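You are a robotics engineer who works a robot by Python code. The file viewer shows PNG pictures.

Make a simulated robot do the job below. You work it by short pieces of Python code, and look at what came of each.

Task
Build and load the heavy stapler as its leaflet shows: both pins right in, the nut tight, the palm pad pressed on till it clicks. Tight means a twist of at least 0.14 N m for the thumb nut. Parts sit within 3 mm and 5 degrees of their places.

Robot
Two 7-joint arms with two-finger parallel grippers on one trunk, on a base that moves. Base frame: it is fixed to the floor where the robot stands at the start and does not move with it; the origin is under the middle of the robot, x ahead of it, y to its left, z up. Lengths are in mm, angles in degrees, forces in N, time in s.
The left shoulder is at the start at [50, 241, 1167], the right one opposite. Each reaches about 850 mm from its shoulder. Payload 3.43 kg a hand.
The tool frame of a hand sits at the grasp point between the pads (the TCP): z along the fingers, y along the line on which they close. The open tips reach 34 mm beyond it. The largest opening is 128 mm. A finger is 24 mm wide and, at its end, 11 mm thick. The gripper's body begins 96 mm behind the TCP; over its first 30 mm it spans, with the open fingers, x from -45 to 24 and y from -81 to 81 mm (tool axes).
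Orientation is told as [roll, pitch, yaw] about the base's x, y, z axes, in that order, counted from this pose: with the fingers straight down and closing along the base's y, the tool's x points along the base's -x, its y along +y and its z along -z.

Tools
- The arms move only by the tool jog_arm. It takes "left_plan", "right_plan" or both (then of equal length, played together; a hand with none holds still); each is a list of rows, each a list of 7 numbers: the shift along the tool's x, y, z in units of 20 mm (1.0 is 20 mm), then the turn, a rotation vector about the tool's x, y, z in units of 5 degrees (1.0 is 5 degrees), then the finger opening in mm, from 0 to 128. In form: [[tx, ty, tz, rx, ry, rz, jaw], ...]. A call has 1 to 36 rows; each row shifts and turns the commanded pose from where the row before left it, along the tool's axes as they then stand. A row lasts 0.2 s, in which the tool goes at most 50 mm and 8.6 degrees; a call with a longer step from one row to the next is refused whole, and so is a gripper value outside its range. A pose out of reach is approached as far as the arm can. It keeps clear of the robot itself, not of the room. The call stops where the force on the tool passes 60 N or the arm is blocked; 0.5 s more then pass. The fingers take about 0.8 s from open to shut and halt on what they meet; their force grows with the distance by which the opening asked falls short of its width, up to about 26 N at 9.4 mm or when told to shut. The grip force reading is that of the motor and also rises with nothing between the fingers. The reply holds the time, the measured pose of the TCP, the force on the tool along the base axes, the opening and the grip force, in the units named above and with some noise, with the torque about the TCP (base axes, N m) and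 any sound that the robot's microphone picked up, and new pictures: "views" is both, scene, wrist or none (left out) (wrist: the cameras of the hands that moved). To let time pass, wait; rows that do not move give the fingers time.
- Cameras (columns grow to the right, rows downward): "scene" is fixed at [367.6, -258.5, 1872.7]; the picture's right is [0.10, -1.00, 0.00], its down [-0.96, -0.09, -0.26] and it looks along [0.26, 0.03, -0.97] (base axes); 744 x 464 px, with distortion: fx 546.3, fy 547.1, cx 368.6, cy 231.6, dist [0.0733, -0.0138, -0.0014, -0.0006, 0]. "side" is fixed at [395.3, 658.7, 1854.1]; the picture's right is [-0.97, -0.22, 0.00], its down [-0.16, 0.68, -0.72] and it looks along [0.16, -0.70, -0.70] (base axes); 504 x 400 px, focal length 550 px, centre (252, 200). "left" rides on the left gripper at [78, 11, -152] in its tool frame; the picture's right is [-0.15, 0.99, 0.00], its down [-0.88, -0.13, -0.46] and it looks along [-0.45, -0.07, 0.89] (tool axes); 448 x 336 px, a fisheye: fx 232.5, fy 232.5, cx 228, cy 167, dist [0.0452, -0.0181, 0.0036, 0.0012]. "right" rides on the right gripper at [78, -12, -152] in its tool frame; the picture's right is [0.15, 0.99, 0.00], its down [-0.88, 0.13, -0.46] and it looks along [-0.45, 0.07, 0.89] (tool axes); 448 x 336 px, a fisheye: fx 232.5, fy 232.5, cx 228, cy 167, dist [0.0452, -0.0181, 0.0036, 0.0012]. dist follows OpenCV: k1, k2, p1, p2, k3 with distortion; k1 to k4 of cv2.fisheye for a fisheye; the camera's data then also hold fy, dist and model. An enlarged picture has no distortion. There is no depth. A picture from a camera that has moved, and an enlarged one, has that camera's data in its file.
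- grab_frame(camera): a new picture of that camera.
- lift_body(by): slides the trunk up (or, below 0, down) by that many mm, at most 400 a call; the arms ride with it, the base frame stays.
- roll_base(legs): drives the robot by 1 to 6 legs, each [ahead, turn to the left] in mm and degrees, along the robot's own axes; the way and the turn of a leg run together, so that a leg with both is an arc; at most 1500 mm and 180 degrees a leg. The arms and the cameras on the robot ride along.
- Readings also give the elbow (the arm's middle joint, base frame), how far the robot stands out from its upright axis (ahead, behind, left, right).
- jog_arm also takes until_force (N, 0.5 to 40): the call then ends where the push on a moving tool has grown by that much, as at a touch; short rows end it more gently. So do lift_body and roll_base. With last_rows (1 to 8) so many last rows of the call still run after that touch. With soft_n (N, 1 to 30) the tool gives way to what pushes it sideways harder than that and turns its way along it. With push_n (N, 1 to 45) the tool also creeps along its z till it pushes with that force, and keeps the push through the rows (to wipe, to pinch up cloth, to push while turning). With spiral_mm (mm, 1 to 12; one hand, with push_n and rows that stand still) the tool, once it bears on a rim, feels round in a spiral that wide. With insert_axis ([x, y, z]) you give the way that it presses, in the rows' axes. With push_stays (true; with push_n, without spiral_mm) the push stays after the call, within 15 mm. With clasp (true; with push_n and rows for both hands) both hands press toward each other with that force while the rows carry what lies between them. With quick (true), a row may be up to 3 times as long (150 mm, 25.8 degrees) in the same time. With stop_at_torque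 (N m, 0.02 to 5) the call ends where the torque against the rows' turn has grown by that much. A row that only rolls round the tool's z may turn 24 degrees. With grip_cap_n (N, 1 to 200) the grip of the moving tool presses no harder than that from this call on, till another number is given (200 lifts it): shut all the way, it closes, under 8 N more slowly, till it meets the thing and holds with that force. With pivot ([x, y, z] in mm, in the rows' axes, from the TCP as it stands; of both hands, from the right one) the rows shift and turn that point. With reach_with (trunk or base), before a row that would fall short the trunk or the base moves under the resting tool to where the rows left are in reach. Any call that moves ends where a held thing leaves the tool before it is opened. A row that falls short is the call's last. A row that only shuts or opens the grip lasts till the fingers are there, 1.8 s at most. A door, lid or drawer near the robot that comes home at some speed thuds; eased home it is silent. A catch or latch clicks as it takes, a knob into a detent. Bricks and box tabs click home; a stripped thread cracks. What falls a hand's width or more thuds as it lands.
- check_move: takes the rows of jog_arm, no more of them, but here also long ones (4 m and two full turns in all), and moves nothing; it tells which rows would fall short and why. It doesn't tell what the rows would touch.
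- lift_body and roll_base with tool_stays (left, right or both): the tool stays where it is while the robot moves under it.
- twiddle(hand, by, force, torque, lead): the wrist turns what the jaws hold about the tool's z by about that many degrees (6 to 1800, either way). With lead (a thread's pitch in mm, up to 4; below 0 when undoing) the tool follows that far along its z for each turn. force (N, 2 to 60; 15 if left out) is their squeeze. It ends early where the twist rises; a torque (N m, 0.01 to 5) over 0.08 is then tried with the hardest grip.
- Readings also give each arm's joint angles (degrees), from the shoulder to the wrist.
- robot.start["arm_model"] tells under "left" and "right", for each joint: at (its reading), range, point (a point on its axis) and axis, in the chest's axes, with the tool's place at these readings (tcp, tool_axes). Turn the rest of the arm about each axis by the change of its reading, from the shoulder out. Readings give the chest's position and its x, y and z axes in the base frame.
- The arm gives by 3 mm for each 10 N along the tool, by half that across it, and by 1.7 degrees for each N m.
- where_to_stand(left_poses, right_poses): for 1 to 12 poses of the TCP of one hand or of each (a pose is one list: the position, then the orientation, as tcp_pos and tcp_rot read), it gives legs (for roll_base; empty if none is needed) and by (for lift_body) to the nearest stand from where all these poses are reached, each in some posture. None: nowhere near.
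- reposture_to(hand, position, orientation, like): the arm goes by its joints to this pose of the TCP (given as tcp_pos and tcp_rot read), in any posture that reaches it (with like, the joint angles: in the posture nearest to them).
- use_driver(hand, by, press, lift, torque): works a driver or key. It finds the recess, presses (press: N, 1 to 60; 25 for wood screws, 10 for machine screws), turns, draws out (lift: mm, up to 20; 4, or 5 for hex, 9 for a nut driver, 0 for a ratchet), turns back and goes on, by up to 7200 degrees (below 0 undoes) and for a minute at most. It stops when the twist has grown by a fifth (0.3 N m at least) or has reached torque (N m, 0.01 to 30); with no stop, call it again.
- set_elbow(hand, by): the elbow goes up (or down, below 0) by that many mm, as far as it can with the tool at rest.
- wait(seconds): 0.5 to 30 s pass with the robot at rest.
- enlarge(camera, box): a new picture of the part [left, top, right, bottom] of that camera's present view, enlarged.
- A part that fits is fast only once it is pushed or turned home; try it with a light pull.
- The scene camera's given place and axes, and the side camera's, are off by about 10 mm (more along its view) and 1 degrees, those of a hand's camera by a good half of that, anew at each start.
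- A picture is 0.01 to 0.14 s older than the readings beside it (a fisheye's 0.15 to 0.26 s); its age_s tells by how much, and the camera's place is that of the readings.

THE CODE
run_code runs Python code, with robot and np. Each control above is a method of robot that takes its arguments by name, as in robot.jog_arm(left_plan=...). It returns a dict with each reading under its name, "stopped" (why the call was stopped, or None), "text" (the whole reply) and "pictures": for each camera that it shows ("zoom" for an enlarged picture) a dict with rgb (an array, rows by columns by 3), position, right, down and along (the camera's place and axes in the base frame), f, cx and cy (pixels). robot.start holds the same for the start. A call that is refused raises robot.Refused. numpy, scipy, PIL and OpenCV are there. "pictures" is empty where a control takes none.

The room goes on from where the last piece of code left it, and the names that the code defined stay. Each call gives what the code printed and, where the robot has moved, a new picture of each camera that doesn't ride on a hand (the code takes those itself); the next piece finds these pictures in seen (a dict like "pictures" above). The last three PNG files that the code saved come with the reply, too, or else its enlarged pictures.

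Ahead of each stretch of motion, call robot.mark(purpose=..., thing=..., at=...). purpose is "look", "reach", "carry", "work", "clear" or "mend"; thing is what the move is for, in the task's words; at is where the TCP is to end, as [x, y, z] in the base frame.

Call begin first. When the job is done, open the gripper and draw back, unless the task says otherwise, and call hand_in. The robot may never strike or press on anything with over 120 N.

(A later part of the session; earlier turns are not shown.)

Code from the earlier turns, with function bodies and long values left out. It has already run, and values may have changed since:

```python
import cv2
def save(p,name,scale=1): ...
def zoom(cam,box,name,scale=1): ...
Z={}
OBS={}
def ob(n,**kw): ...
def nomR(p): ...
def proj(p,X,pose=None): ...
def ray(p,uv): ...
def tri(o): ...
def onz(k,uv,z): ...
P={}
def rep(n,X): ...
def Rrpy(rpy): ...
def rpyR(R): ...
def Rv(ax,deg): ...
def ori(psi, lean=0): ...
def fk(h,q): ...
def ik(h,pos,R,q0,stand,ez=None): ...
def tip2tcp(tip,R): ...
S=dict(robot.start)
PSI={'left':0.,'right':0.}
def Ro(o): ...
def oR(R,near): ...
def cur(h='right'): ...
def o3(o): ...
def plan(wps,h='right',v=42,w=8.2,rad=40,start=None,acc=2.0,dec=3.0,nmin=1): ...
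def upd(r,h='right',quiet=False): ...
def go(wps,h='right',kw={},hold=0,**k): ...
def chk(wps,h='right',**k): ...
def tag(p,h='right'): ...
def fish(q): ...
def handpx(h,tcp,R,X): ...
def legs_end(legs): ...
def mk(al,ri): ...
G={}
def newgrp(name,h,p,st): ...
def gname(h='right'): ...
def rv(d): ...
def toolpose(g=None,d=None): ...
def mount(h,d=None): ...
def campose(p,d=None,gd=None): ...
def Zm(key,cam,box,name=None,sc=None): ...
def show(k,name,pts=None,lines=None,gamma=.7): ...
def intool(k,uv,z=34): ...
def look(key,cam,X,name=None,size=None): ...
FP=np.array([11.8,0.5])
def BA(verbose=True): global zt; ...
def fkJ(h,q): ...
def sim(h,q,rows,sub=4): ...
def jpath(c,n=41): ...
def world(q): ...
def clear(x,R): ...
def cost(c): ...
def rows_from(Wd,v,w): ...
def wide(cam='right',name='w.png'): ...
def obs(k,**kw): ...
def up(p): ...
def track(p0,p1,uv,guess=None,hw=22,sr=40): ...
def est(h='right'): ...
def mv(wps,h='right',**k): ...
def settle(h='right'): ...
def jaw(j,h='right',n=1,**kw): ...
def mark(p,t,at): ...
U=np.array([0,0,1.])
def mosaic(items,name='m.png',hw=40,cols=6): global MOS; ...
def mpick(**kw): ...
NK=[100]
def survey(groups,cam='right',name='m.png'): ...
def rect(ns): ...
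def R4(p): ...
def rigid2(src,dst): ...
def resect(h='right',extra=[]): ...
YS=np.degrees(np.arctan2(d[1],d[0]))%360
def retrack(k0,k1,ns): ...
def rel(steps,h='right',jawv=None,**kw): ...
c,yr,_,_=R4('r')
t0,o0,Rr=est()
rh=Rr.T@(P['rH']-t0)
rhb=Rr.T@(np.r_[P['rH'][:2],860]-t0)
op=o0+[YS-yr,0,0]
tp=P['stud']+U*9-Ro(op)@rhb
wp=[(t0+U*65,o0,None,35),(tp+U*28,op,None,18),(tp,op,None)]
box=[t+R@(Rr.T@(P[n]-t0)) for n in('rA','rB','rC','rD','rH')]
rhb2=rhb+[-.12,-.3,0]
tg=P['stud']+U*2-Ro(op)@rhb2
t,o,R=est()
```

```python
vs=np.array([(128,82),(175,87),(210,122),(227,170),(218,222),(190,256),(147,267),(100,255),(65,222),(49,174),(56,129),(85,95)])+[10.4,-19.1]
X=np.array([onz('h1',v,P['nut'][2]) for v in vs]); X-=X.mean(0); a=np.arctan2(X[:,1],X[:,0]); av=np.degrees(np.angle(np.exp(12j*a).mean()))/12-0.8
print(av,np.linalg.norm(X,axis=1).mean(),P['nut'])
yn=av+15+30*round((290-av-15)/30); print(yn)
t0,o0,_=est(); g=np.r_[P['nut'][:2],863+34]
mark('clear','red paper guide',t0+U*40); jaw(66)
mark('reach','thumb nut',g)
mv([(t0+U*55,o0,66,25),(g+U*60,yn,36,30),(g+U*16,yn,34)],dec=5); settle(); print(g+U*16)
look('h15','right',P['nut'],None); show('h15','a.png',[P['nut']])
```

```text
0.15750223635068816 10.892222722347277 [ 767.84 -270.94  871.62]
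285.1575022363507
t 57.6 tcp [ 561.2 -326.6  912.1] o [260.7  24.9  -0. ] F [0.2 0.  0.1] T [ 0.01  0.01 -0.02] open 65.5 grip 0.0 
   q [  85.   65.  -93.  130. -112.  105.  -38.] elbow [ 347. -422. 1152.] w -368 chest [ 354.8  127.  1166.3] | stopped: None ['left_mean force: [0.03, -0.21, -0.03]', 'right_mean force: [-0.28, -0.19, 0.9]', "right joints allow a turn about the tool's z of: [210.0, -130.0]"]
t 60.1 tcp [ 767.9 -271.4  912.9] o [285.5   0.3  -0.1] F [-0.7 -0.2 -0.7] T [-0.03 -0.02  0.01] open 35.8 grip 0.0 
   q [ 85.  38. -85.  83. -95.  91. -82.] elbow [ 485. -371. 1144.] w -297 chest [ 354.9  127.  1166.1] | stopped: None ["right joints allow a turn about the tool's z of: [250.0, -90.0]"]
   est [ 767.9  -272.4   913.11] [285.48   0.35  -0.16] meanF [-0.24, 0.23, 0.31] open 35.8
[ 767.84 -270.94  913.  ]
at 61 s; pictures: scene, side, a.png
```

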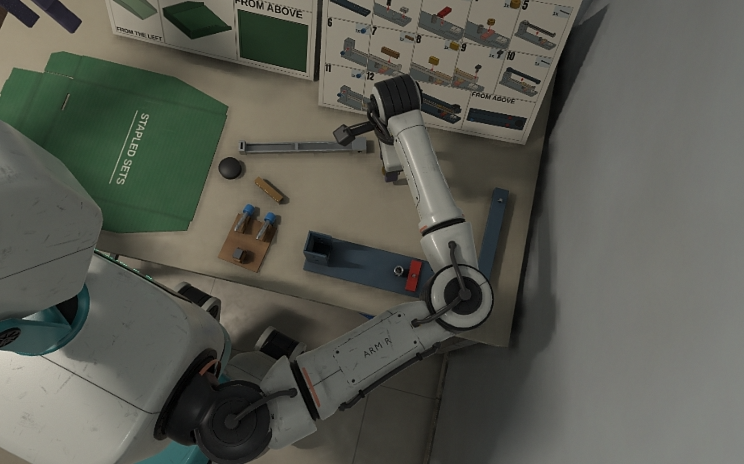

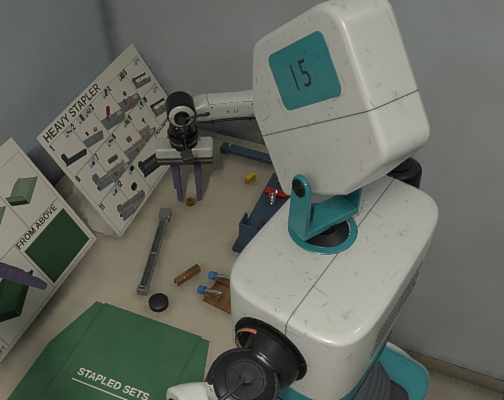

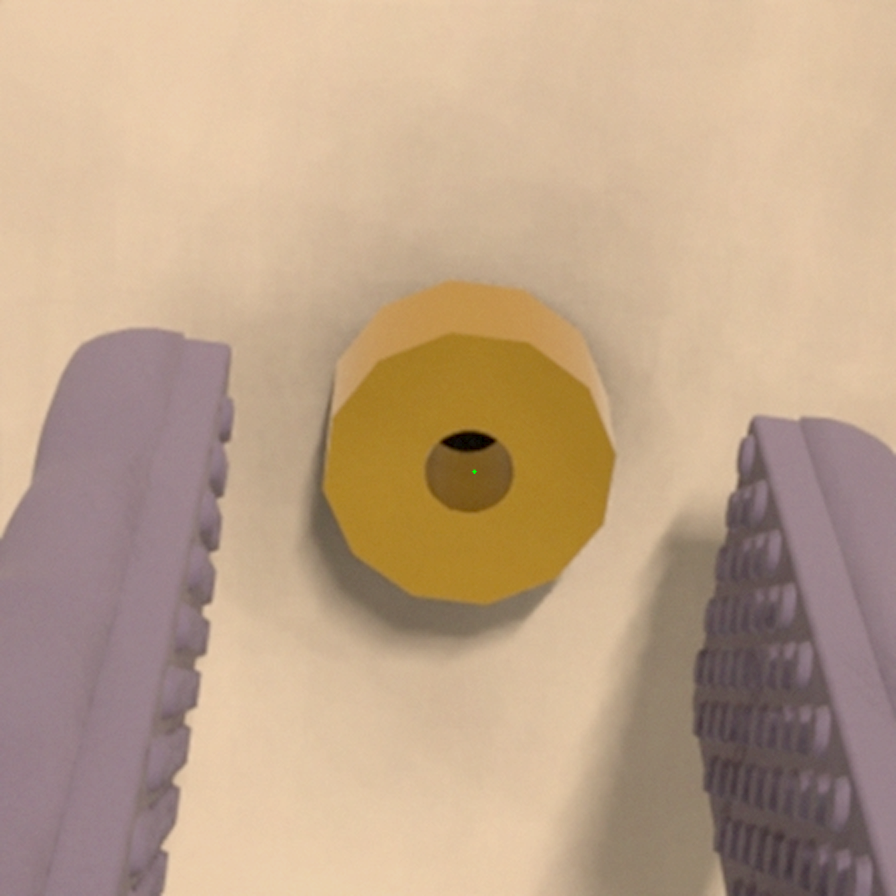

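```python
obs('h15',nut=(469.5,471.5)); resect()
t,o,R=est(); mv([(g+(t-g)*[.3,.3,0],[yn,.1,0],35.8)],v=7); jaw(0,grip_cap_n=20); settle()
look('h16','right',P['nut'],None); t0,o0,R=est(); show('h16','a.png',[t0+R@[0,0,t0[2]-871.6]])
YN0=YS+38
tp=P['stud']+U*(7+t0[2]-860)
mark('carry','thumb nut',tp)
mv([(t0+U*65,o0,None,30),(tp+U*25,YN0,None,18),(tp,YN0,None)],dec=5); settle(); print(tp)
look('h17','right',P['stud'],'b.png',100); survey(['yA yB yC yD yDb','bm1 bm2 plC','tB tC'])
```

```text
resect [ 0.34  0.14  0.    0.   -0.   -0.  ] max res 0.15000000000000002
t 62.0 tcp [ 765.6 -270.7  895.4] o [285.1  -0.4   0.3] F [-0.4 -0.1  0.3] T [0.03 0.02 0.01] open 35.8 grip 0.0 
   q [ 83.  37. -85.  82. -95.  90. -82.] elbow [ 486. -370. 1134.] w -296 chest [ 354.8  127.  1166.1] | stopped: None ["right joints allow a turn about the tool's z of: [250.0, -90.0]"]
t 63.2 tcp [ 765.6 -270.6  895.4] o [285.1  -0.4   0.3] F [ 0.1 -0.2  0. ] T [-0.03  0.02  0.04] open 21.0 grip 17.1 
   q [ 83.  37. -85.  82. -95.  90. -82.] elbow [ 486. -370. 1134.] w -296 chest [ 354.8  127.  1166.1] | stopped: None ['left_mean force: [0.21, -0.08, 0.03]', 'right_mean force: [0.14, 0.1, -0.14]', "right joints allow a turn about the tool's z of: [250.0, -90.0]"]
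   est [ 766.97 -270.76  895.49] [285.1   -0.35   0.27] meanF [0.05, 0.05, -0.26] open 21.0
t 66.2 tcp [ 558.4 -334.   936.9] o [298.7   0.2  -0.1] F [ 0.6  0.4 -1. ] T [ 0.01 -0.02  0.01] open 21.0 grip 17.2 
   q [ 82.  79. -80. 122. -90.  92. -98.] elbow [ 273. -425. 1155.] w -381 chest [ 354.8  127.  1166.1] | stopped: None ["right joints allow a turn about the tool's z of: [270.0, -70.0]"]
   est [ 559.04 -334.16  937.22] [298.64   0.21  -0.27] meanF [-0.3, -0.24, -0.31] open 21.0
[ 559.27 -334.91  935.02]
at 67 s; pictures: scene, side, a.png, b.png, m.png
```

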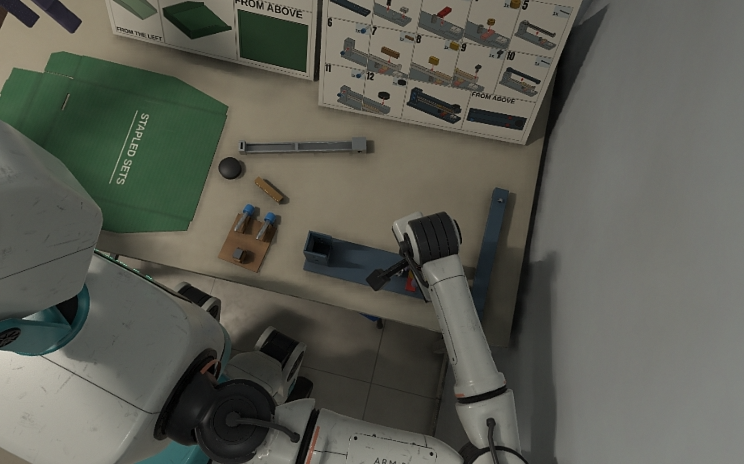

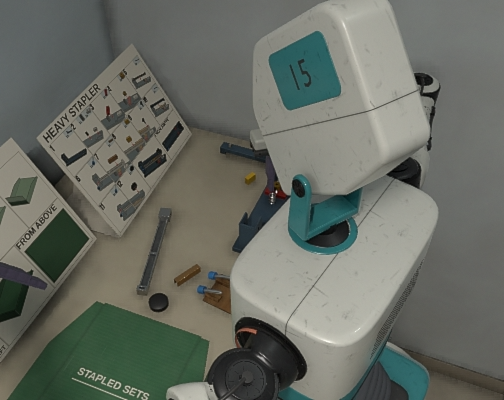

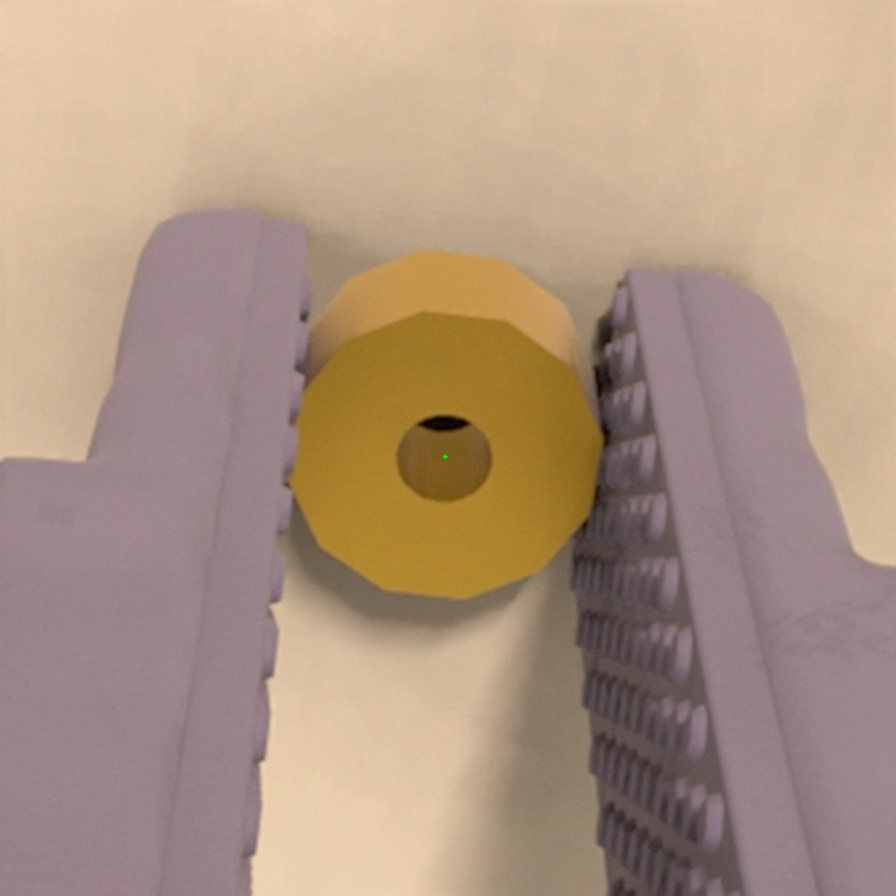

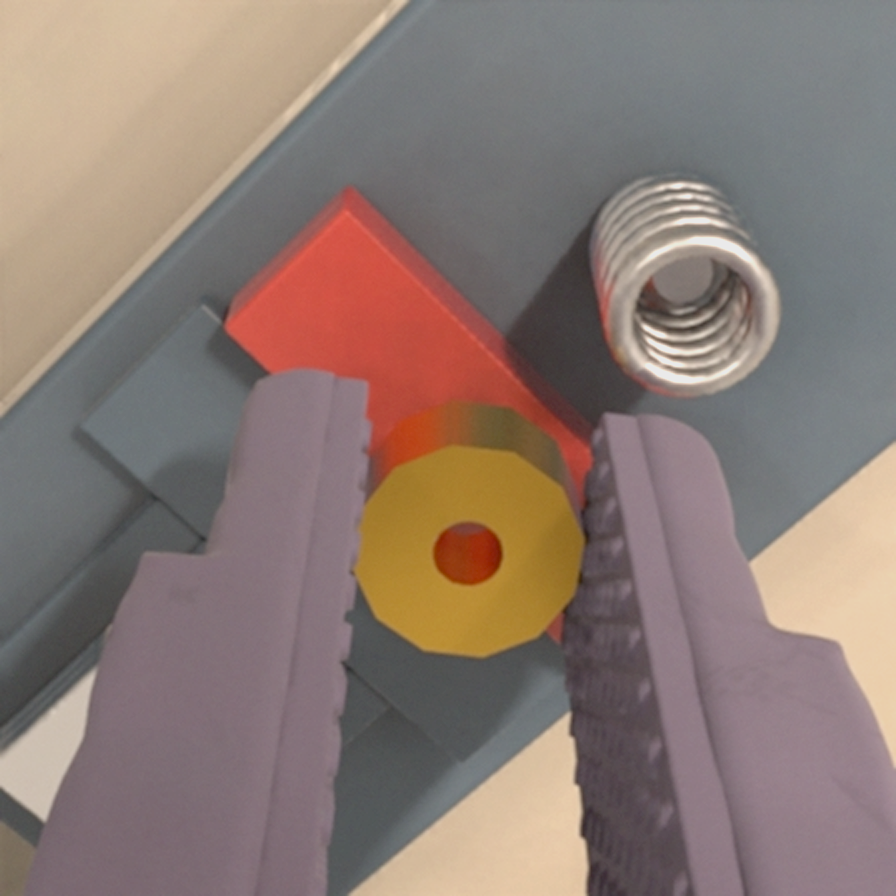

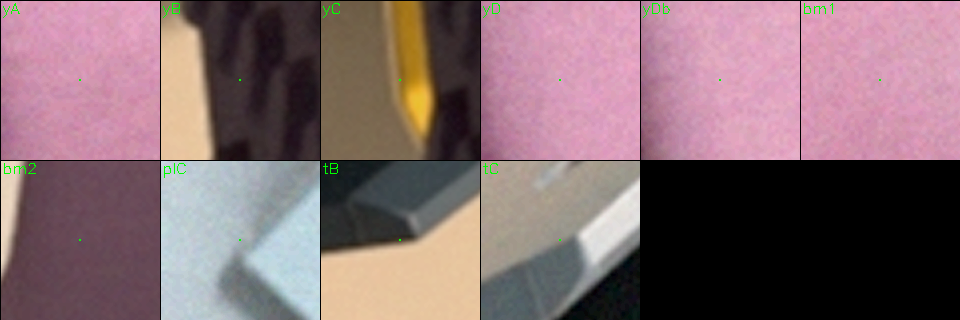

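```python
mpick(plC=(243,257),tB=(418,238),tC=(577,236)); obs('h17',plD=(199,306),plB=(463,762))
resect(); t,o,R=est(); nb=np.array([0,0,35.5]); print(t+R@nb-P['stud'], onz('h17',(692.5,315),901)-P['post'],proj(Z['h17'],P['post']))
tg=P['stud']+U*(2.5+35.5)
mark('carry','thumb nut',tg-U*4)
mv([(tg,YN0,None)],v=3); settle()
look('h18','right',P['stud'],None,100); obs('h17',plC=(84,427)); retrack('h17','h18','plD plB plC'); resect(); t,o,R=est(); e=t+R@nb-P['stud']; print(e,o)
```

```text
resect [-0.36  0.   -1.36 -0.01  0.   -0.04] max res 2.4000000000000004
[-0.38  0.72  7.83] [ 0.17 -0.57 11.21] [682.36 273.96]
t 68.0 tcp [ 559.1 -336.3  930.1] o [299.1  -0.1   0.3] F [0.3 1.3 0.1] T [-0.02  0.01  0.01] open 21.0 grip 17.2 
   q [ 81.  78. -80. 121. -91.  92. -98.] elbow [ 273. -424. 1157.] w -380 chest [ 354.7  126.9 1166.1] | stopped: None ["right joints allow a turn about the tool's z of: [270.0, -70.0]"]
   est [ 559.57 -336.43  929.97] [299.15  -0.01   0.25] meanF [-0.12, 0.19, -0.43] open 21.0
resect [ 0.82 -1.75 -4.85  0.    0.02 -0.03] max res 12.149999999999999
[ 0.98 -3.33 -2.91] [299.12  -0.02   0.27]
at 69 s; pictures: scene, side, 210_zoom.png
```

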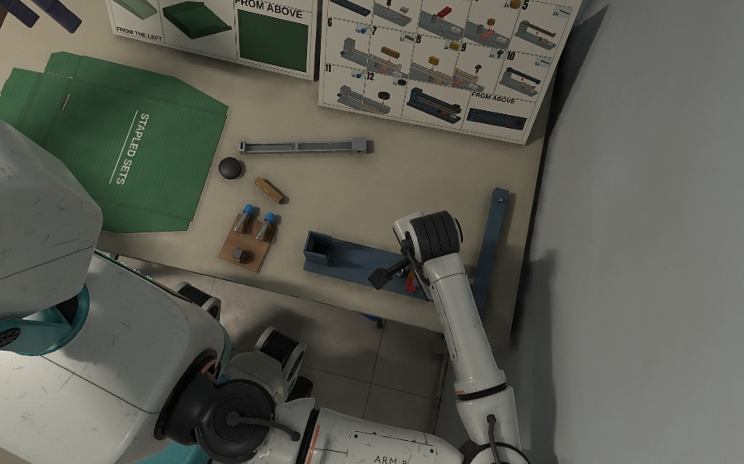

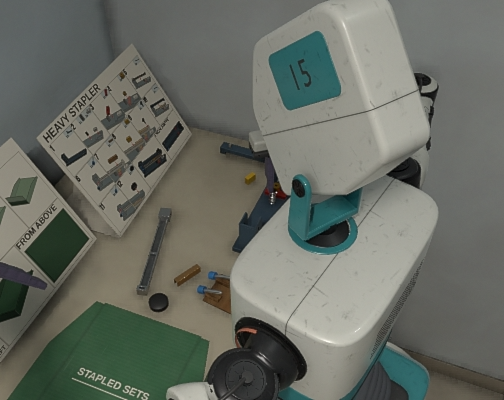

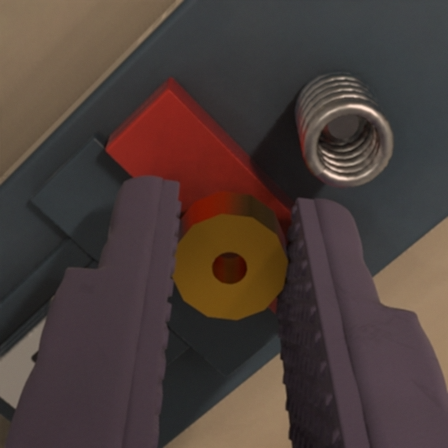

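```python
for n in('plD','plB','plC'): print(n,OBS[n].pop('h18'))
G[gname()]['d']=np.zeros(6)
look('h19','right',(P['tB']+P['tC'])/2)
mosaic([('h18','plD'),('h18','plB'),('h18','plC'),('h18','post'),('h19','tB'),('h19','tC')])
look('d13','side',P['stud']); t,o,R=est(); show('d13','a.png',[t+R@[0,0,23.9]]+[t+R@[FP[0],sy*(10.5+FP[1]),34] for sy in(1,-1)])
```

```text
plD (np.float64(184.3697470144433), np.float64(277.31485285065867))
plB (np.float64(473.68342717000206), np.float64(775.8457277513301))
plC (np.float64(65.13883990203749), np.float64(402.1934351685223))
at 69 s; pictures: m.png, a.png
```

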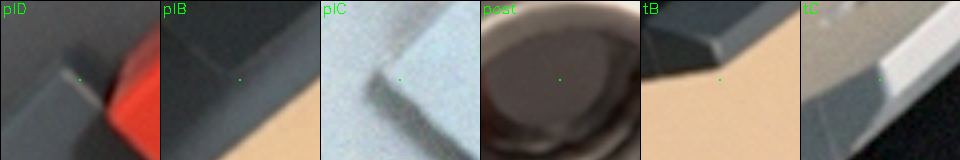

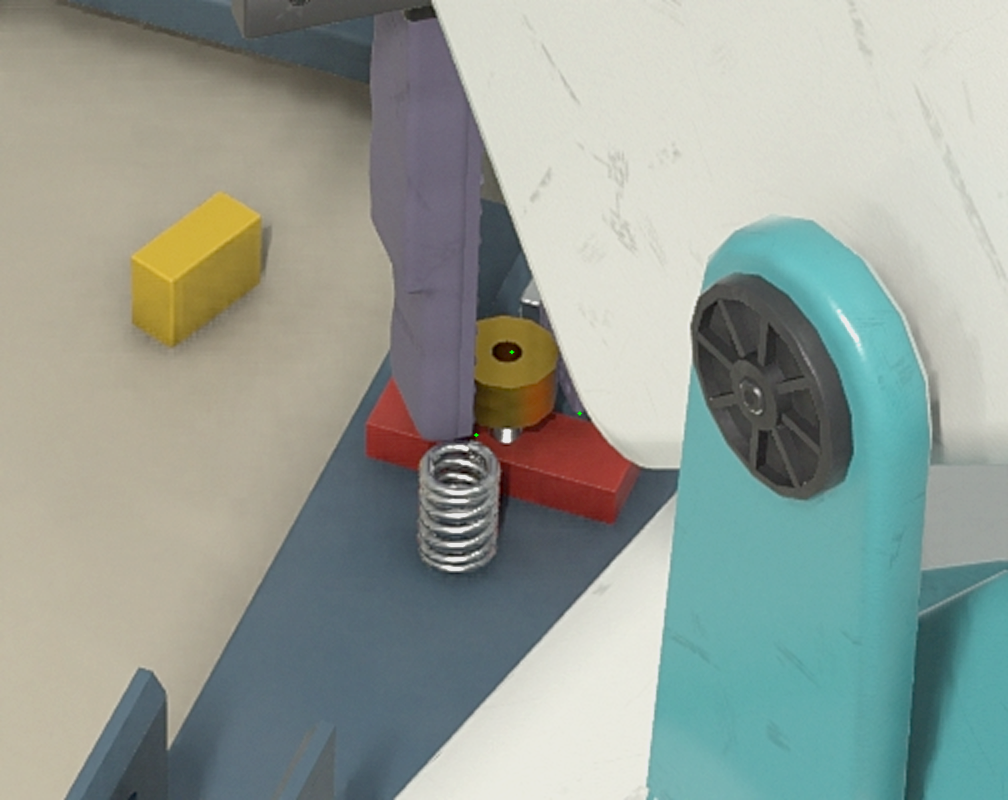

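```python
mpick(plD=(65,68),plB=(229,76),plC=(381,73),post=(547,76),tB=(720,64),tC=(878,63))
resect(); t,o,R=est(); e=t+R@nb-P['stud']; print(e,o, proj(Z['d13'],t+R@[0,0,23.9]))
```

```text
resect [ 0.98 -0.07 -0.45  0.03  0.03 -0.06] max res 3.1500000000000004
[ 1.13 -1.64  1.49] [299.09  -0.05   0.26] [507.29 352.78]
at 69 s; pictures: none, as the robot has not moved
```

```python
rel([[-.55,.8,0]]*2); settle()
def again(pairs,h='right'):
    for k0,X,size,ns in pairs:
        NK[0]+=1;k='h%d'%NK[0]; look(k,h,X,None,size); retrack(k0,k,ns)
    resect(); return k
def track(p0,p1,uv,guess=None,hw=22,sr=40):
    a,b=[cv2.GaussianBlur(up(p),(0,0),1.5) for p in(p0,p1)]; g=uv if guess is None else guess
    T=cv2.getRectSubPix(a,(2*hw+1,)*2,(uv[0]-.5,uv[1]-.5)); W=cv2.getRectSubPix(b,(2*(hw+sr)+1,)*2,(g[0]-.5,g[1]-.5))
    m=cv2.matchTemplate(W,T,cv2.TM_CCOEFF_NORMED); j,i=np.unravel_index(m[1:-1,1:-1].argmax(),(2*sr-1,)*2); i+=1;j+=1
    sub=lambda l,c,r:np.clip(.5*(l-r)/(l-2*c+r),-1,1)
    return (g[0]+i-sr+sub(*m[j,i-1:i+2]),g[1]+j-sr+sub(*m[j-1:j+2,i])),m[j,i]
PN=[('h19',(P['tB']+P['tC'])/2,None,'tB tC'),('h18',P['stud'],100,'plD plC')]
k=again(PN); t,o,R=est(); e=t+R@nb-P['stud']; print(e,o)
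look('d14','side',P['stud']); print(track(Z['d13'],Z['d14'],(507,352.5),hw=16,sr=15),proj(Z['d14'],t+R@[0,0,23.9]))
mosaic([(k,'plD'),(k,'plB'),(k,'plC'),(k,'post')])
```

```text
t 69.3 tcp [ 558.  -334.1  930.6] o [299.1  -0.    0.3] F [-0.8  0.   0.7] T [ 0.03  0.   -0.01] open 21.0 grip 17.3 
   q [ 81.  78. -80. 122. -91.  92. -98.] elbow [ 271. -424. 1156.] w -380 chest [ 354.8  127.  1166.1] | stopped: None ["right joints allow a turn about the tool's z of: [270.0, -70.0]"]
   est [ 557.93 -334.22  930.41] [299.16  -0.03   0.28] meanF [0.16, 0.42, -0.39] open 21.0
resect [ 0.86 -0.72 -0.06  0.02  0.01 -0.05] max res 1.6500000000000001
[-0.64 -0.09  2.31] [299.11  -0.05   0.28]
((np.float64(514.3116199970245), np.float64(356.3464422374964)), np.float32(0.9967548)) [514.33 356.14]
at 70 s; pictures: scene, side, m.png
```

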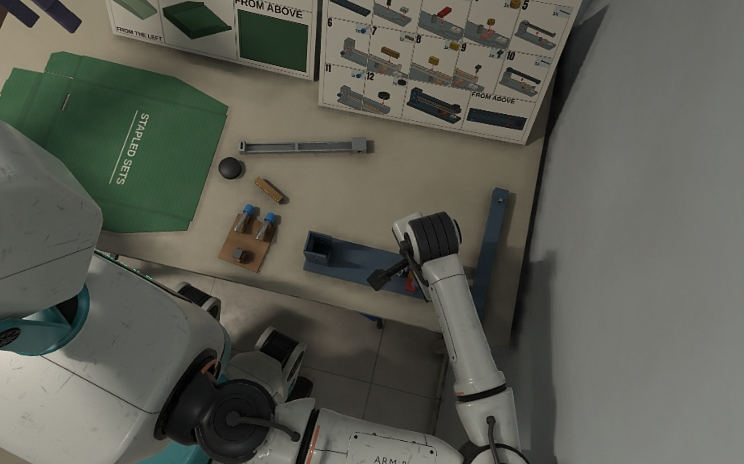

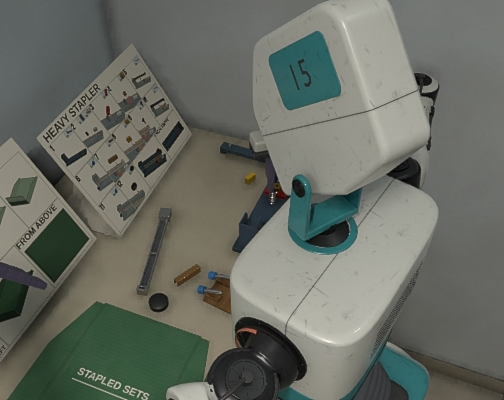

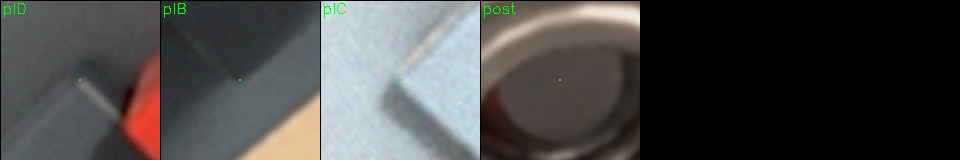

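```python
rel([[.3,0,-1]]+[[0,0,-1]]*8,until_force=4); settle()
k=again(PN); t,o,R=est(); e=t+R@nb-P['stud']; print(e,o); show(k,'a.png',[t+R@[0,0,23.9],P['stud']])
```

```text
t 72.0 tcp [ 559.2 -334.7  925.9] o [299.1  -0.    0.3] F [-1.2  0.2  0.5] T [0.01 0.03 0.03] open 21.0 grip 17.3 
   q [ 81.  78. -81. 122. -92.  91. -98.] elbow [ 276. -424. 1156.] w -380 chest [ 354.8  127.  1166. ] | stopped: stopped in row 9 (right hand): the force on the tool changed by as much as was asked; the commanded pose now lies on the row's line, as far along as the tool got ["right joints allow a turn about the tool's z of: [270.0, -70.0]", "stopped in row 9 (right hand): the force on the tool changed by as much as was asked; the commanded pose now lies on the row's line, as far along as the tool got"]
   est [ 559.72 -334.46  925.3 ] [299.11  -0.04   0.26] meanF [0.18, -0.1, 0.6] open 21.0
resect [-0.47 -0.1  -0.57  0.01  0.   -0.02] max res 1.6500000000000001
[-0.17  0.3  -3.31] [299.09  -0.05   0.26]
at 73 s; pictures: scene, side, a.png
```

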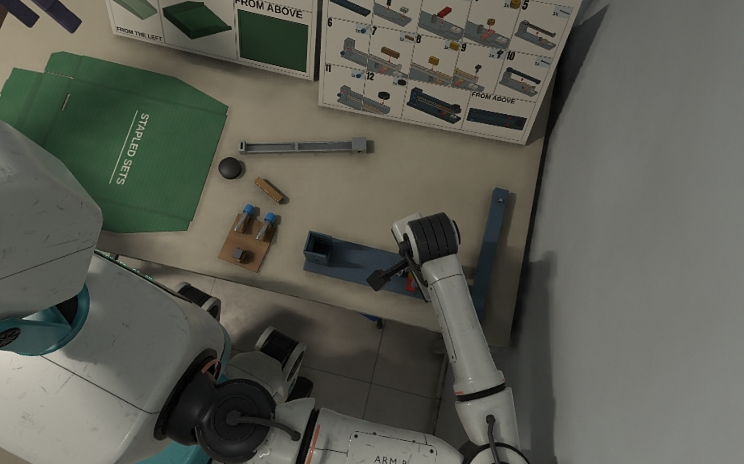

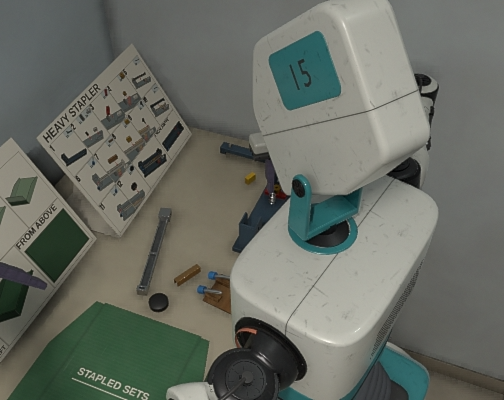

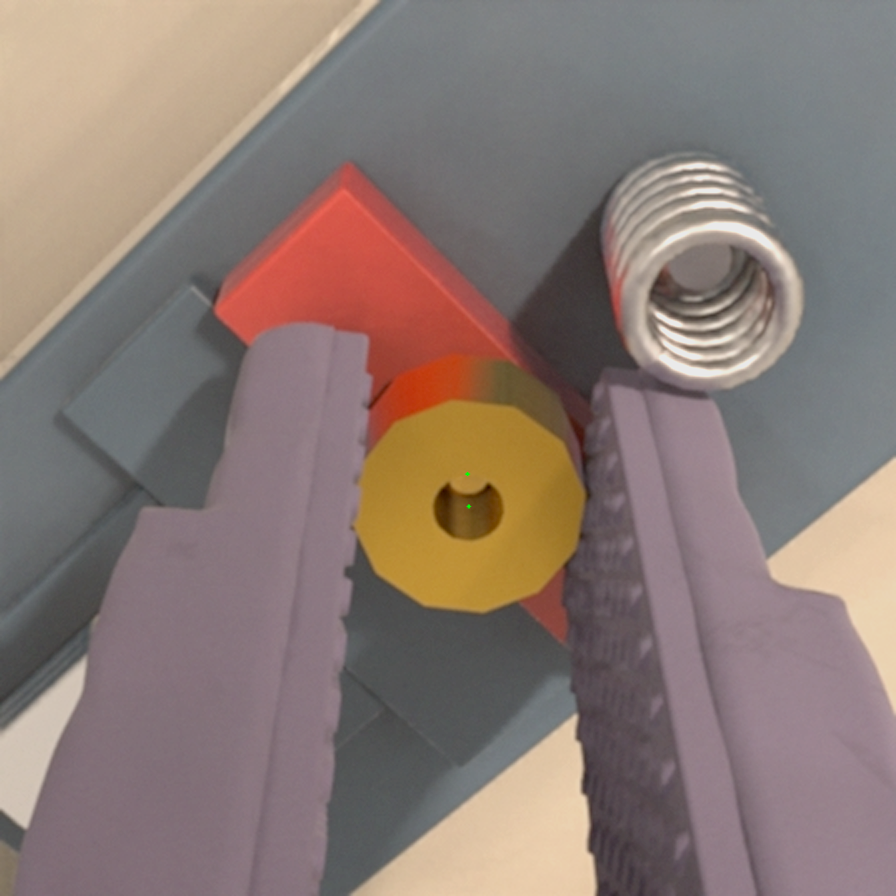

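```python
mark('work','thumb nut',est()[0])
def brief(r):
    upd(r,quiet=True); print('t',S['clock'],np.array(S['right_tcp_pos']),S['right_tcp_rot'],'F',np.array(S['right_wrist_force']),'T',np.array(S['right_torque']),'op',S['right_opening'],S['right_finger_force'],r['stopped'],[l for l in r['text'].split('\n') if 'sound' in l or 'hear' in l or 'click' in l or 'crack' in l]); return r
r=brief(robot.jog_arm(right_plan=[[0,0,.03,0,0,1.2,0]]+[[0,0,0,0,0,3.6,0]]*4,stop_at_torque=0.12))
PSI['right']=221; settle()
look('h20','right',P['stud'],'a.png',100)
```

```text
t 73.9 [ 559.7 -334.9  925.6] [-0.1, -0.3, -138.7] F [1.9 0.  2.5] T [ 0.03 -0.02  0.03] op 21.0 17.3 None []
   est [ 559.38 -334.43  924.98] [221.47   0.18  -0.05] meanF [2.59, 0.03, 2.46] open 21.0
at 74 s; pictures: scene, side, a.png
```

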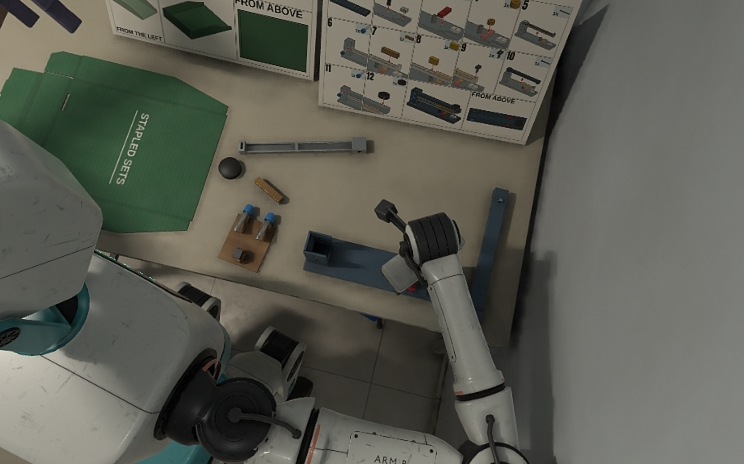

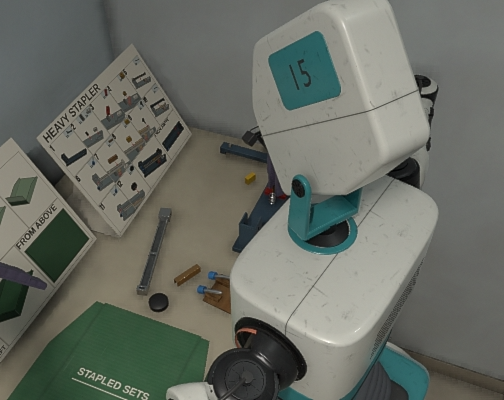

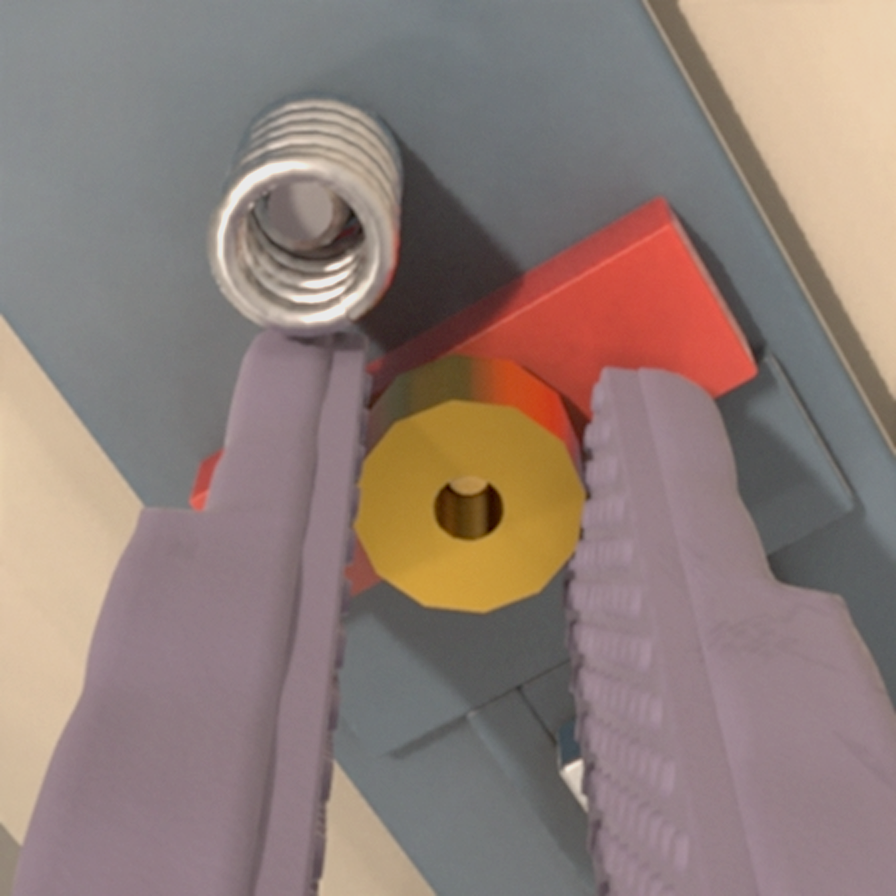

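```python
def nutz():
    NK[0]+=1;k='d%d'%NK[0]; look(k,'side',P['stud']); uv,c=track(Z['d13'],Z[k],(507,352.5),(510,380),hw=14,sr=22)
    C,d=ray(Z[k],uv); s=((P['stud']-C)[:2]@d[:2])/(d[:2]@d[:2]); X=C+s*d; print('nut top',X-[*P['stud'][:2],0],round(float(c),2)); return k,X[2]
nutz()
def stroke(shift=(0,0,0),dz=.25,tq=.12):
    R=cur()[2]; back=(YS+39.5-oR(R,255)[0]); s=R.T@np.array(shift,float)/20
    rows=[[0]*6+[28.],[*map(float,s),0,0,-1.6,28.]]+[[0,0,0,0,0,-float(back-8)/15,28.]]*3+[[0]*6+[0.]]
    r=robot.jog_arm(right_plan=rows); upd(r,quiet=True)
    if r['stopped']: return brief(r)
    F0=np.array(S['right_wrist_force'])
    r=robot.jog_arm(right_plan=[[0,0,dz/20,0,0,1.6,0]]+[[0,0,0,0,0,3.55,0]]*4,stop_at_torque=tq); print(F0,end=' '); return brief(r)
for i in range(4):
    r=stroke((.4,0,0) if i==0 else (0,0,0),dz=.3)
    if r['stopped']: break
settle(); k,_=nutz(); look('h21','right',P['stud'],'a.png',100)
```

```text
nut top [ -4.67  -0.72 894.08] 0.37
[ 0.4  0.5 -0.2] t 78.6 [ 558.4 -334.5  924.9] [-0.2, 0.0, -138.6] F [2.7 0.8 0.4] T [-0.02 -0.06  0.05] op 19.8 14.9 None []
[0.2 0.2 0.2] t 83.4 [ 558.  -335.   923.7] [0.0, 0.0, -138.3] F [ 2.9  1.3 -2. ] T [ 0.   -0.07  0.03] op 20.7 17.5 None []
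[ 0.3 -2.3  2.1] t 88.4 [ 558.9 -334.9  924.6] [0.1, -0.1, -138.7] F [ 2.6 -2.6 -0.6] T [-0.05  0.03  0.04] op 21.1 17.7 None []
[-0.2 -1.7 -0.1] t 92.1 [ 559.3 -334.2  923.8] [-0.1, 0.1, -138.2] F [ 1.3 -0.4  2.5] T [-0.01 -0.01 -0.01] op 20.9 17.4 None []
   est [ 559.79 -334.18  923.58] [221.72  -0.1    0.06] meanF [0.71, -0.59, 2.84] open 20.9
nut top [  0.55   0.09 895.97] 0.56
at 93 s; pictures: scene, side, a.png
```

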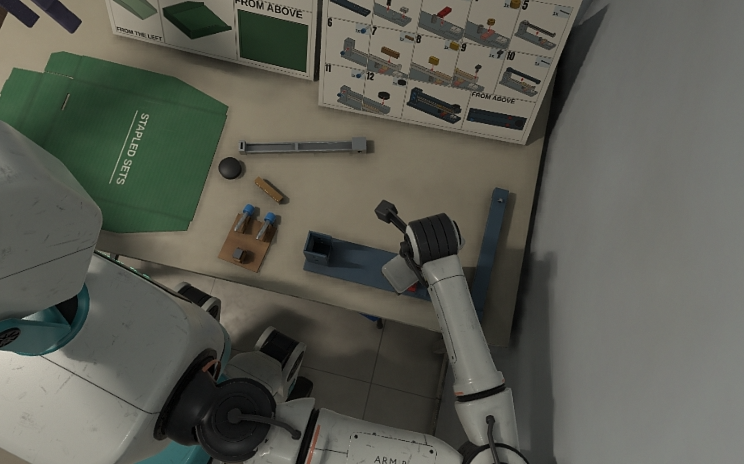

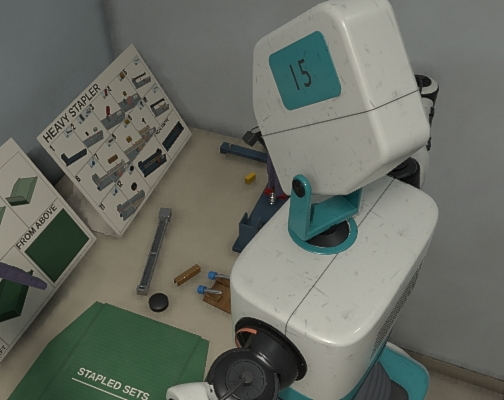

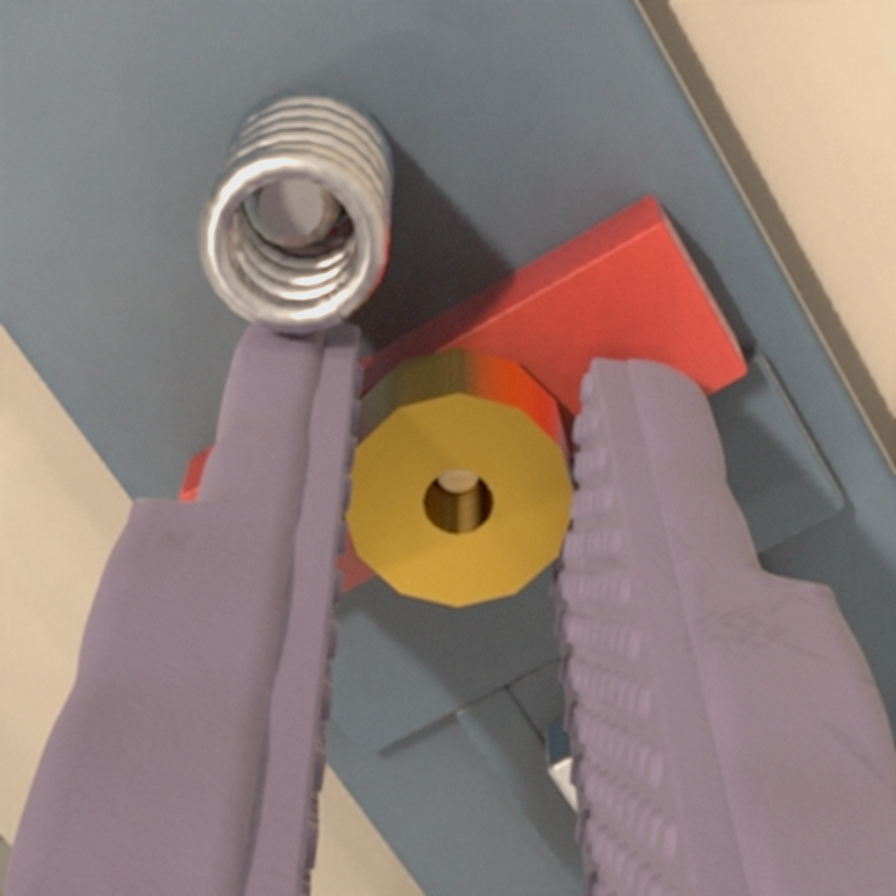

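```python
for i in range(8):
    r=stroke(dz=.32,tq=.11)
    if r['stopped'] or S['right_torque'][2]>.1: break
settle(); print(S['right_torque']); look('h22','right',P['stud'],'a.png',100); look('d15','side',P['stud'],'b.png')
```

```text
[-1.  -0.2  0.1] t 97.1 [ 558.8 -334.   922.8] [0.0, 0.1, -138.5] F [ 0.6 -2.5 -0.3] T [-0.01  0.06 -0.01] op 19.7 17.7 None []
[ 2.8  0.7 -0.2] t 101.6 [ 558.1 -335.1  922.9] [0.0, -0.2, -138.3] F [ 1.9 -0.7  1.1] T [-0.03 -0.07  0.02] op 19.8 15.7 None []
[-0.2 -0.1  0.5] t 105.5 [ 558.6 -334.7  923. ] [-0.1, 0.0, -138.4] F [0.3 0.1 0.3] T [0.03 0.01 0.01] op 20.7 17.3 None []
[-2.6 -0.9 -0.4] t 109.5 [ 559.2 -335.3  923.5] [-0.1, 0.0, -138.5] F [1.5 2.8 2.4] T [ 0.05 -0.02  0.03] op 21.3 17.7 None []
[ 0.   0.7 -0.3] t 113.7 [ 559.9 -334.2  922.5] [0.1, 0.0, -138.7] F [ 3.  -0.1 -0.5] T [-0.02  0.04  0.02] op 19.9 15.8 None []
[ 2.5  0.2 -0.6] t 117.8 [ 558.3 -335.6  922.1] [-0.1, 0.0, -138.4] F [ 0.8 -2.3 -0.4] T [-0.04  0.02 -0.01] op 20.5 17.7 None []
[ 0.2  0.1 -0.6] t 122.0 [ 560.7 -333.9  921.1] [-0.2, 0.0, -138.1] F [1.2 2.5 1. ] T [0.02 0.03 0.03] op 21.1 17.8 None []
[-0.7 -0.3 -0.6] t 126.2 [ 558.9 -333.4  920.7] [0.0, 0.1, -138.6] F [2.8 0.  0.3] T [ 0.04 -0.01  0.01] op 20.7 17.8 None []
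   est [ 559.09 -333.77  920.45] [221.41  -0.15  -0.01] meanF [3.2, 0.05, 0.03] open 20.7
[0.0, 0.04, -0.02]
at 127 s; pictures: scene, side, a.png, b.png
```

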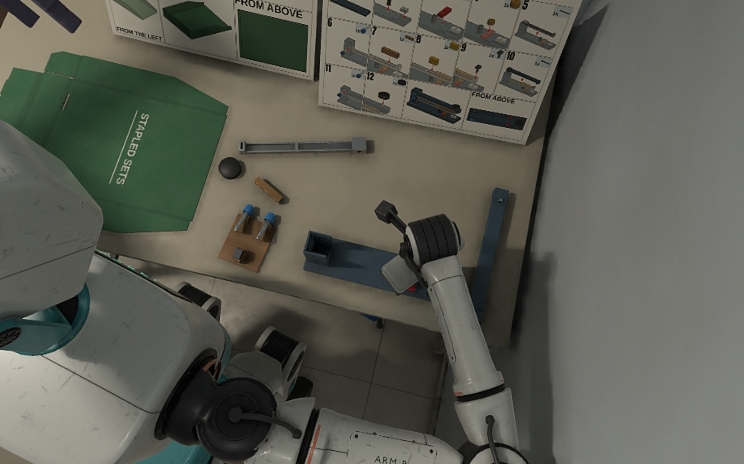

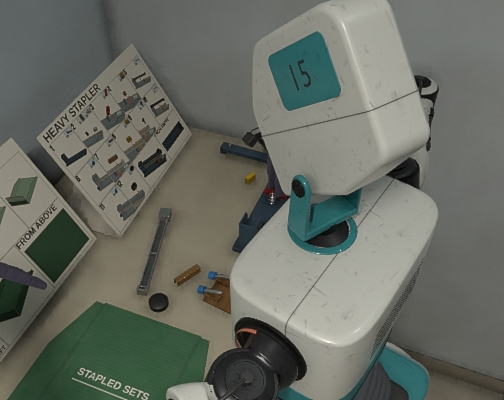

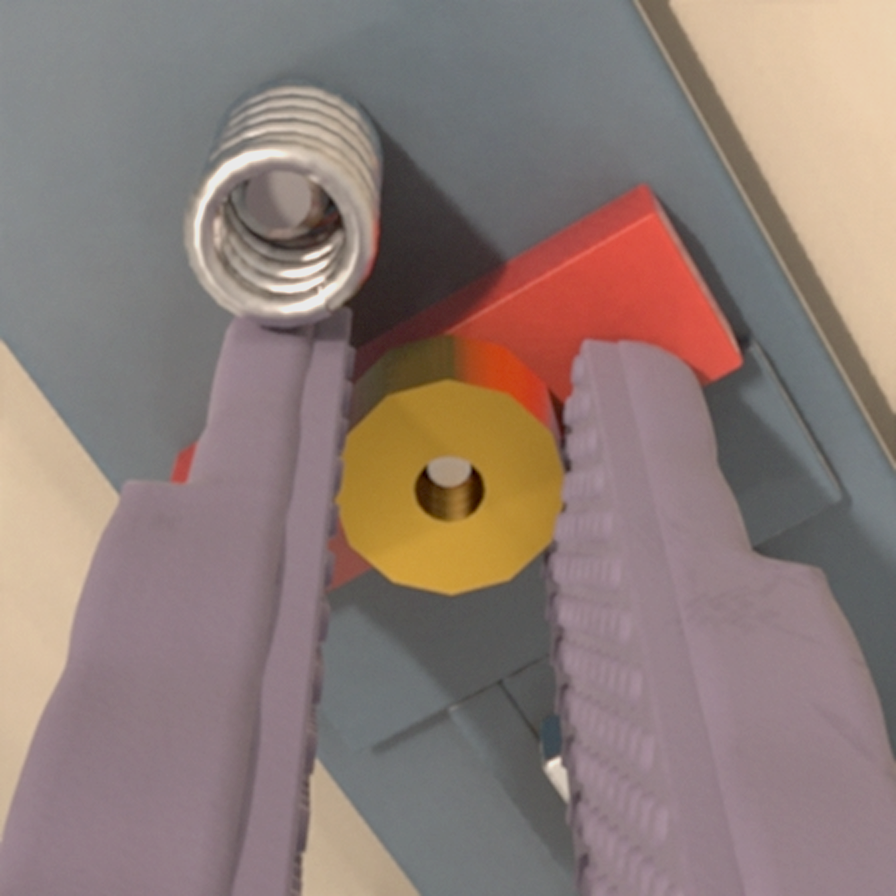

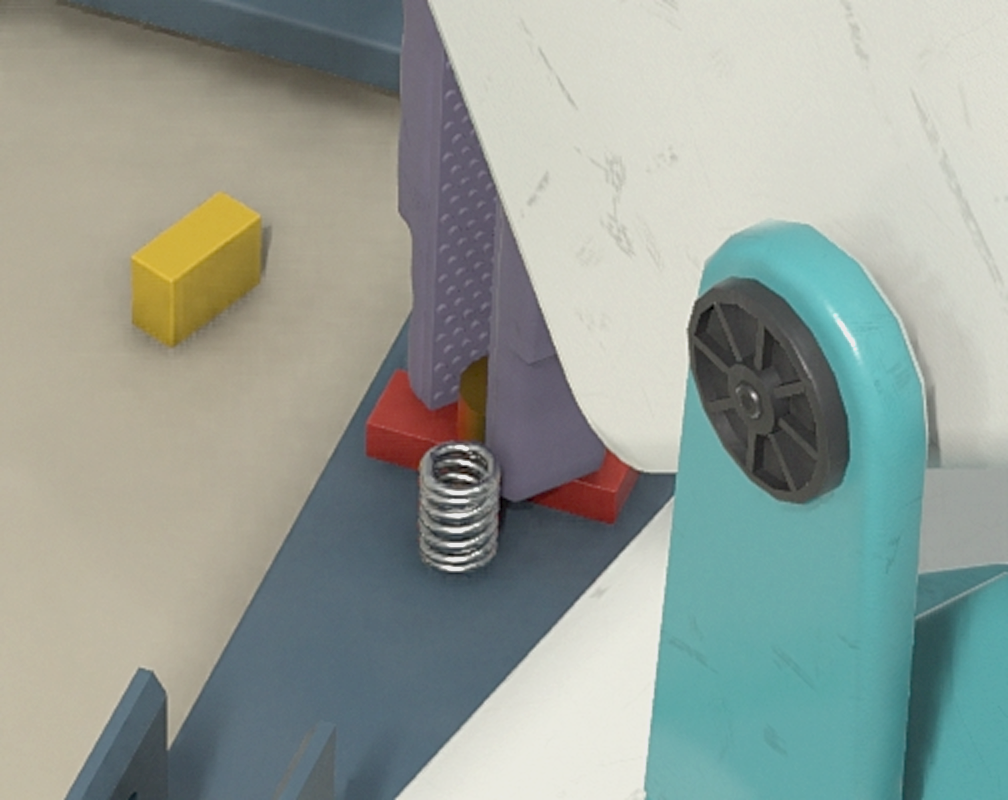

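```python
for i in range(6):
    r=stroke((.1,0,.5) if i==0 else (0,0,-.15),dz=.15,tq=.11)
    if r['stopped'] or S['right_torque'][2]>.1: break
settle(); print(S['right_torque']); look('h23','right',P['stud'],'a.png',100)
```

```text
[0.1 0.9 0.2] t 131.2 [ 558.9 -335.7  922.9] [0.0, -0.1, -130.7] F [0.6 0.  0.3] T [-0.03 -0.02 -0.05] op 19.5 17.9 stopped in row 5 (right hand): the torque grew by the amount asked; the commanded pose is now the measured one []
   est [ 559.16 -334.98  922.59] [229.41   0.13  -0.02] meanF [0.47, -0.51, 0.26] open 19.9
[-0.02, 0.01, -0.06]
at 132 s; pictures: scene, side, a.png
```

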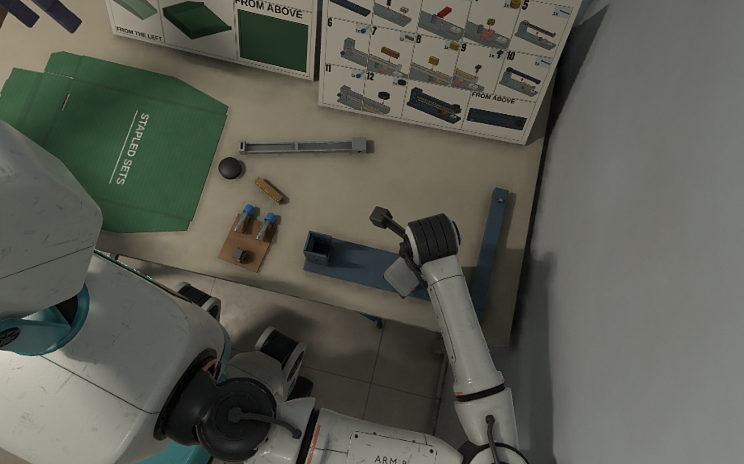

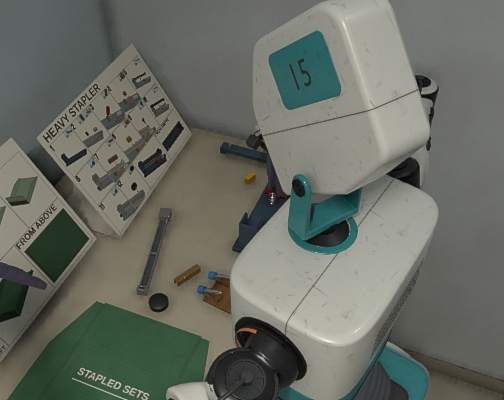

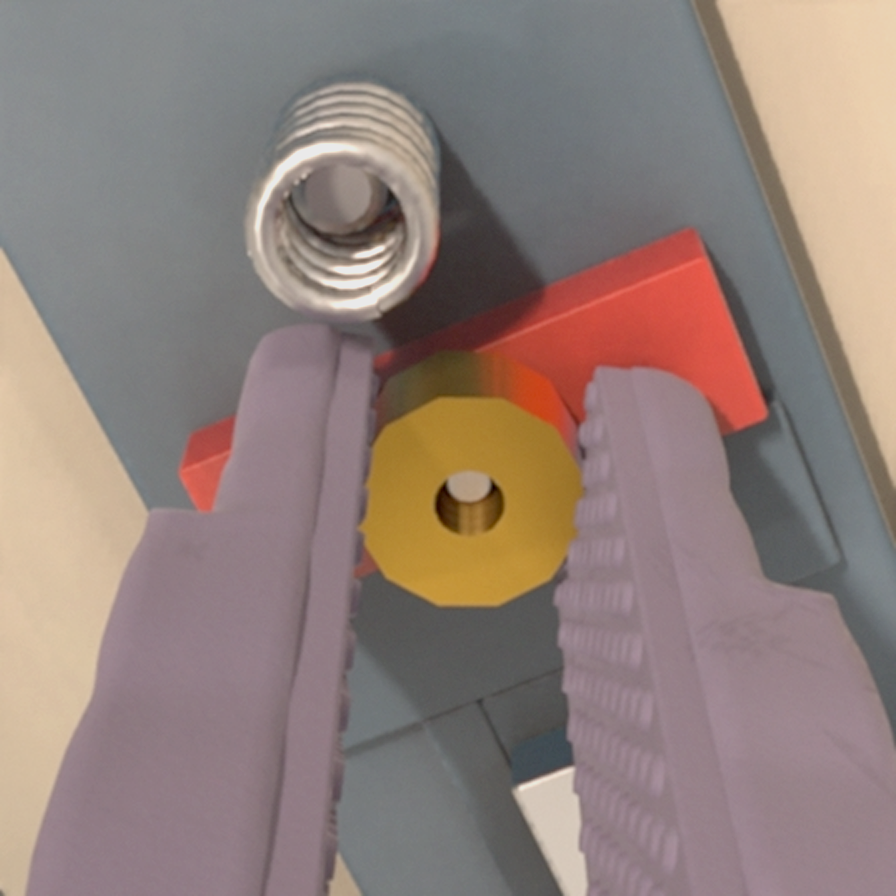

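```python
for i in range(5):
    r=brief(robot.jog_arm(right_plan=[[0,0,0,0,0,.2,0]]*2,grip_cap_n=200))
    if r['stopped'] or S['right_torque'][2]>.2: break
T=[]
for i in range(2): upd(robot.wait(seconds=.5),quiet=True); T.append(S['right_torque'][2])
print(T); look('h24','right',P['stud'],'a.png',100)
```

```text
t 132.4 [ 558.9 -335.7  922.9] [0.0, -0.2, -131.9] F [-0.1  0.  -0.1] T [ 0.07 -0.01  0.09] op 19.8 25.8 None []
t 133.1 [ 558.9 -335.7  922.9] [0.0, -0.3, -133.8] F [-0.2 -0.1 -0.3] T [-0.04 -0.02  0.15] op 19.8 25.9 None []
t 133.7 [ 558.9 -335.7  922.9] [0.0, -0.3, -136.0] F [-0.4  0.2 -0.2] T [-0.06 -0.01  0.24] op 19.8 26.1 None []
[0.12, 0.13]
at 135 s; pictures: scene, side, a.png
```

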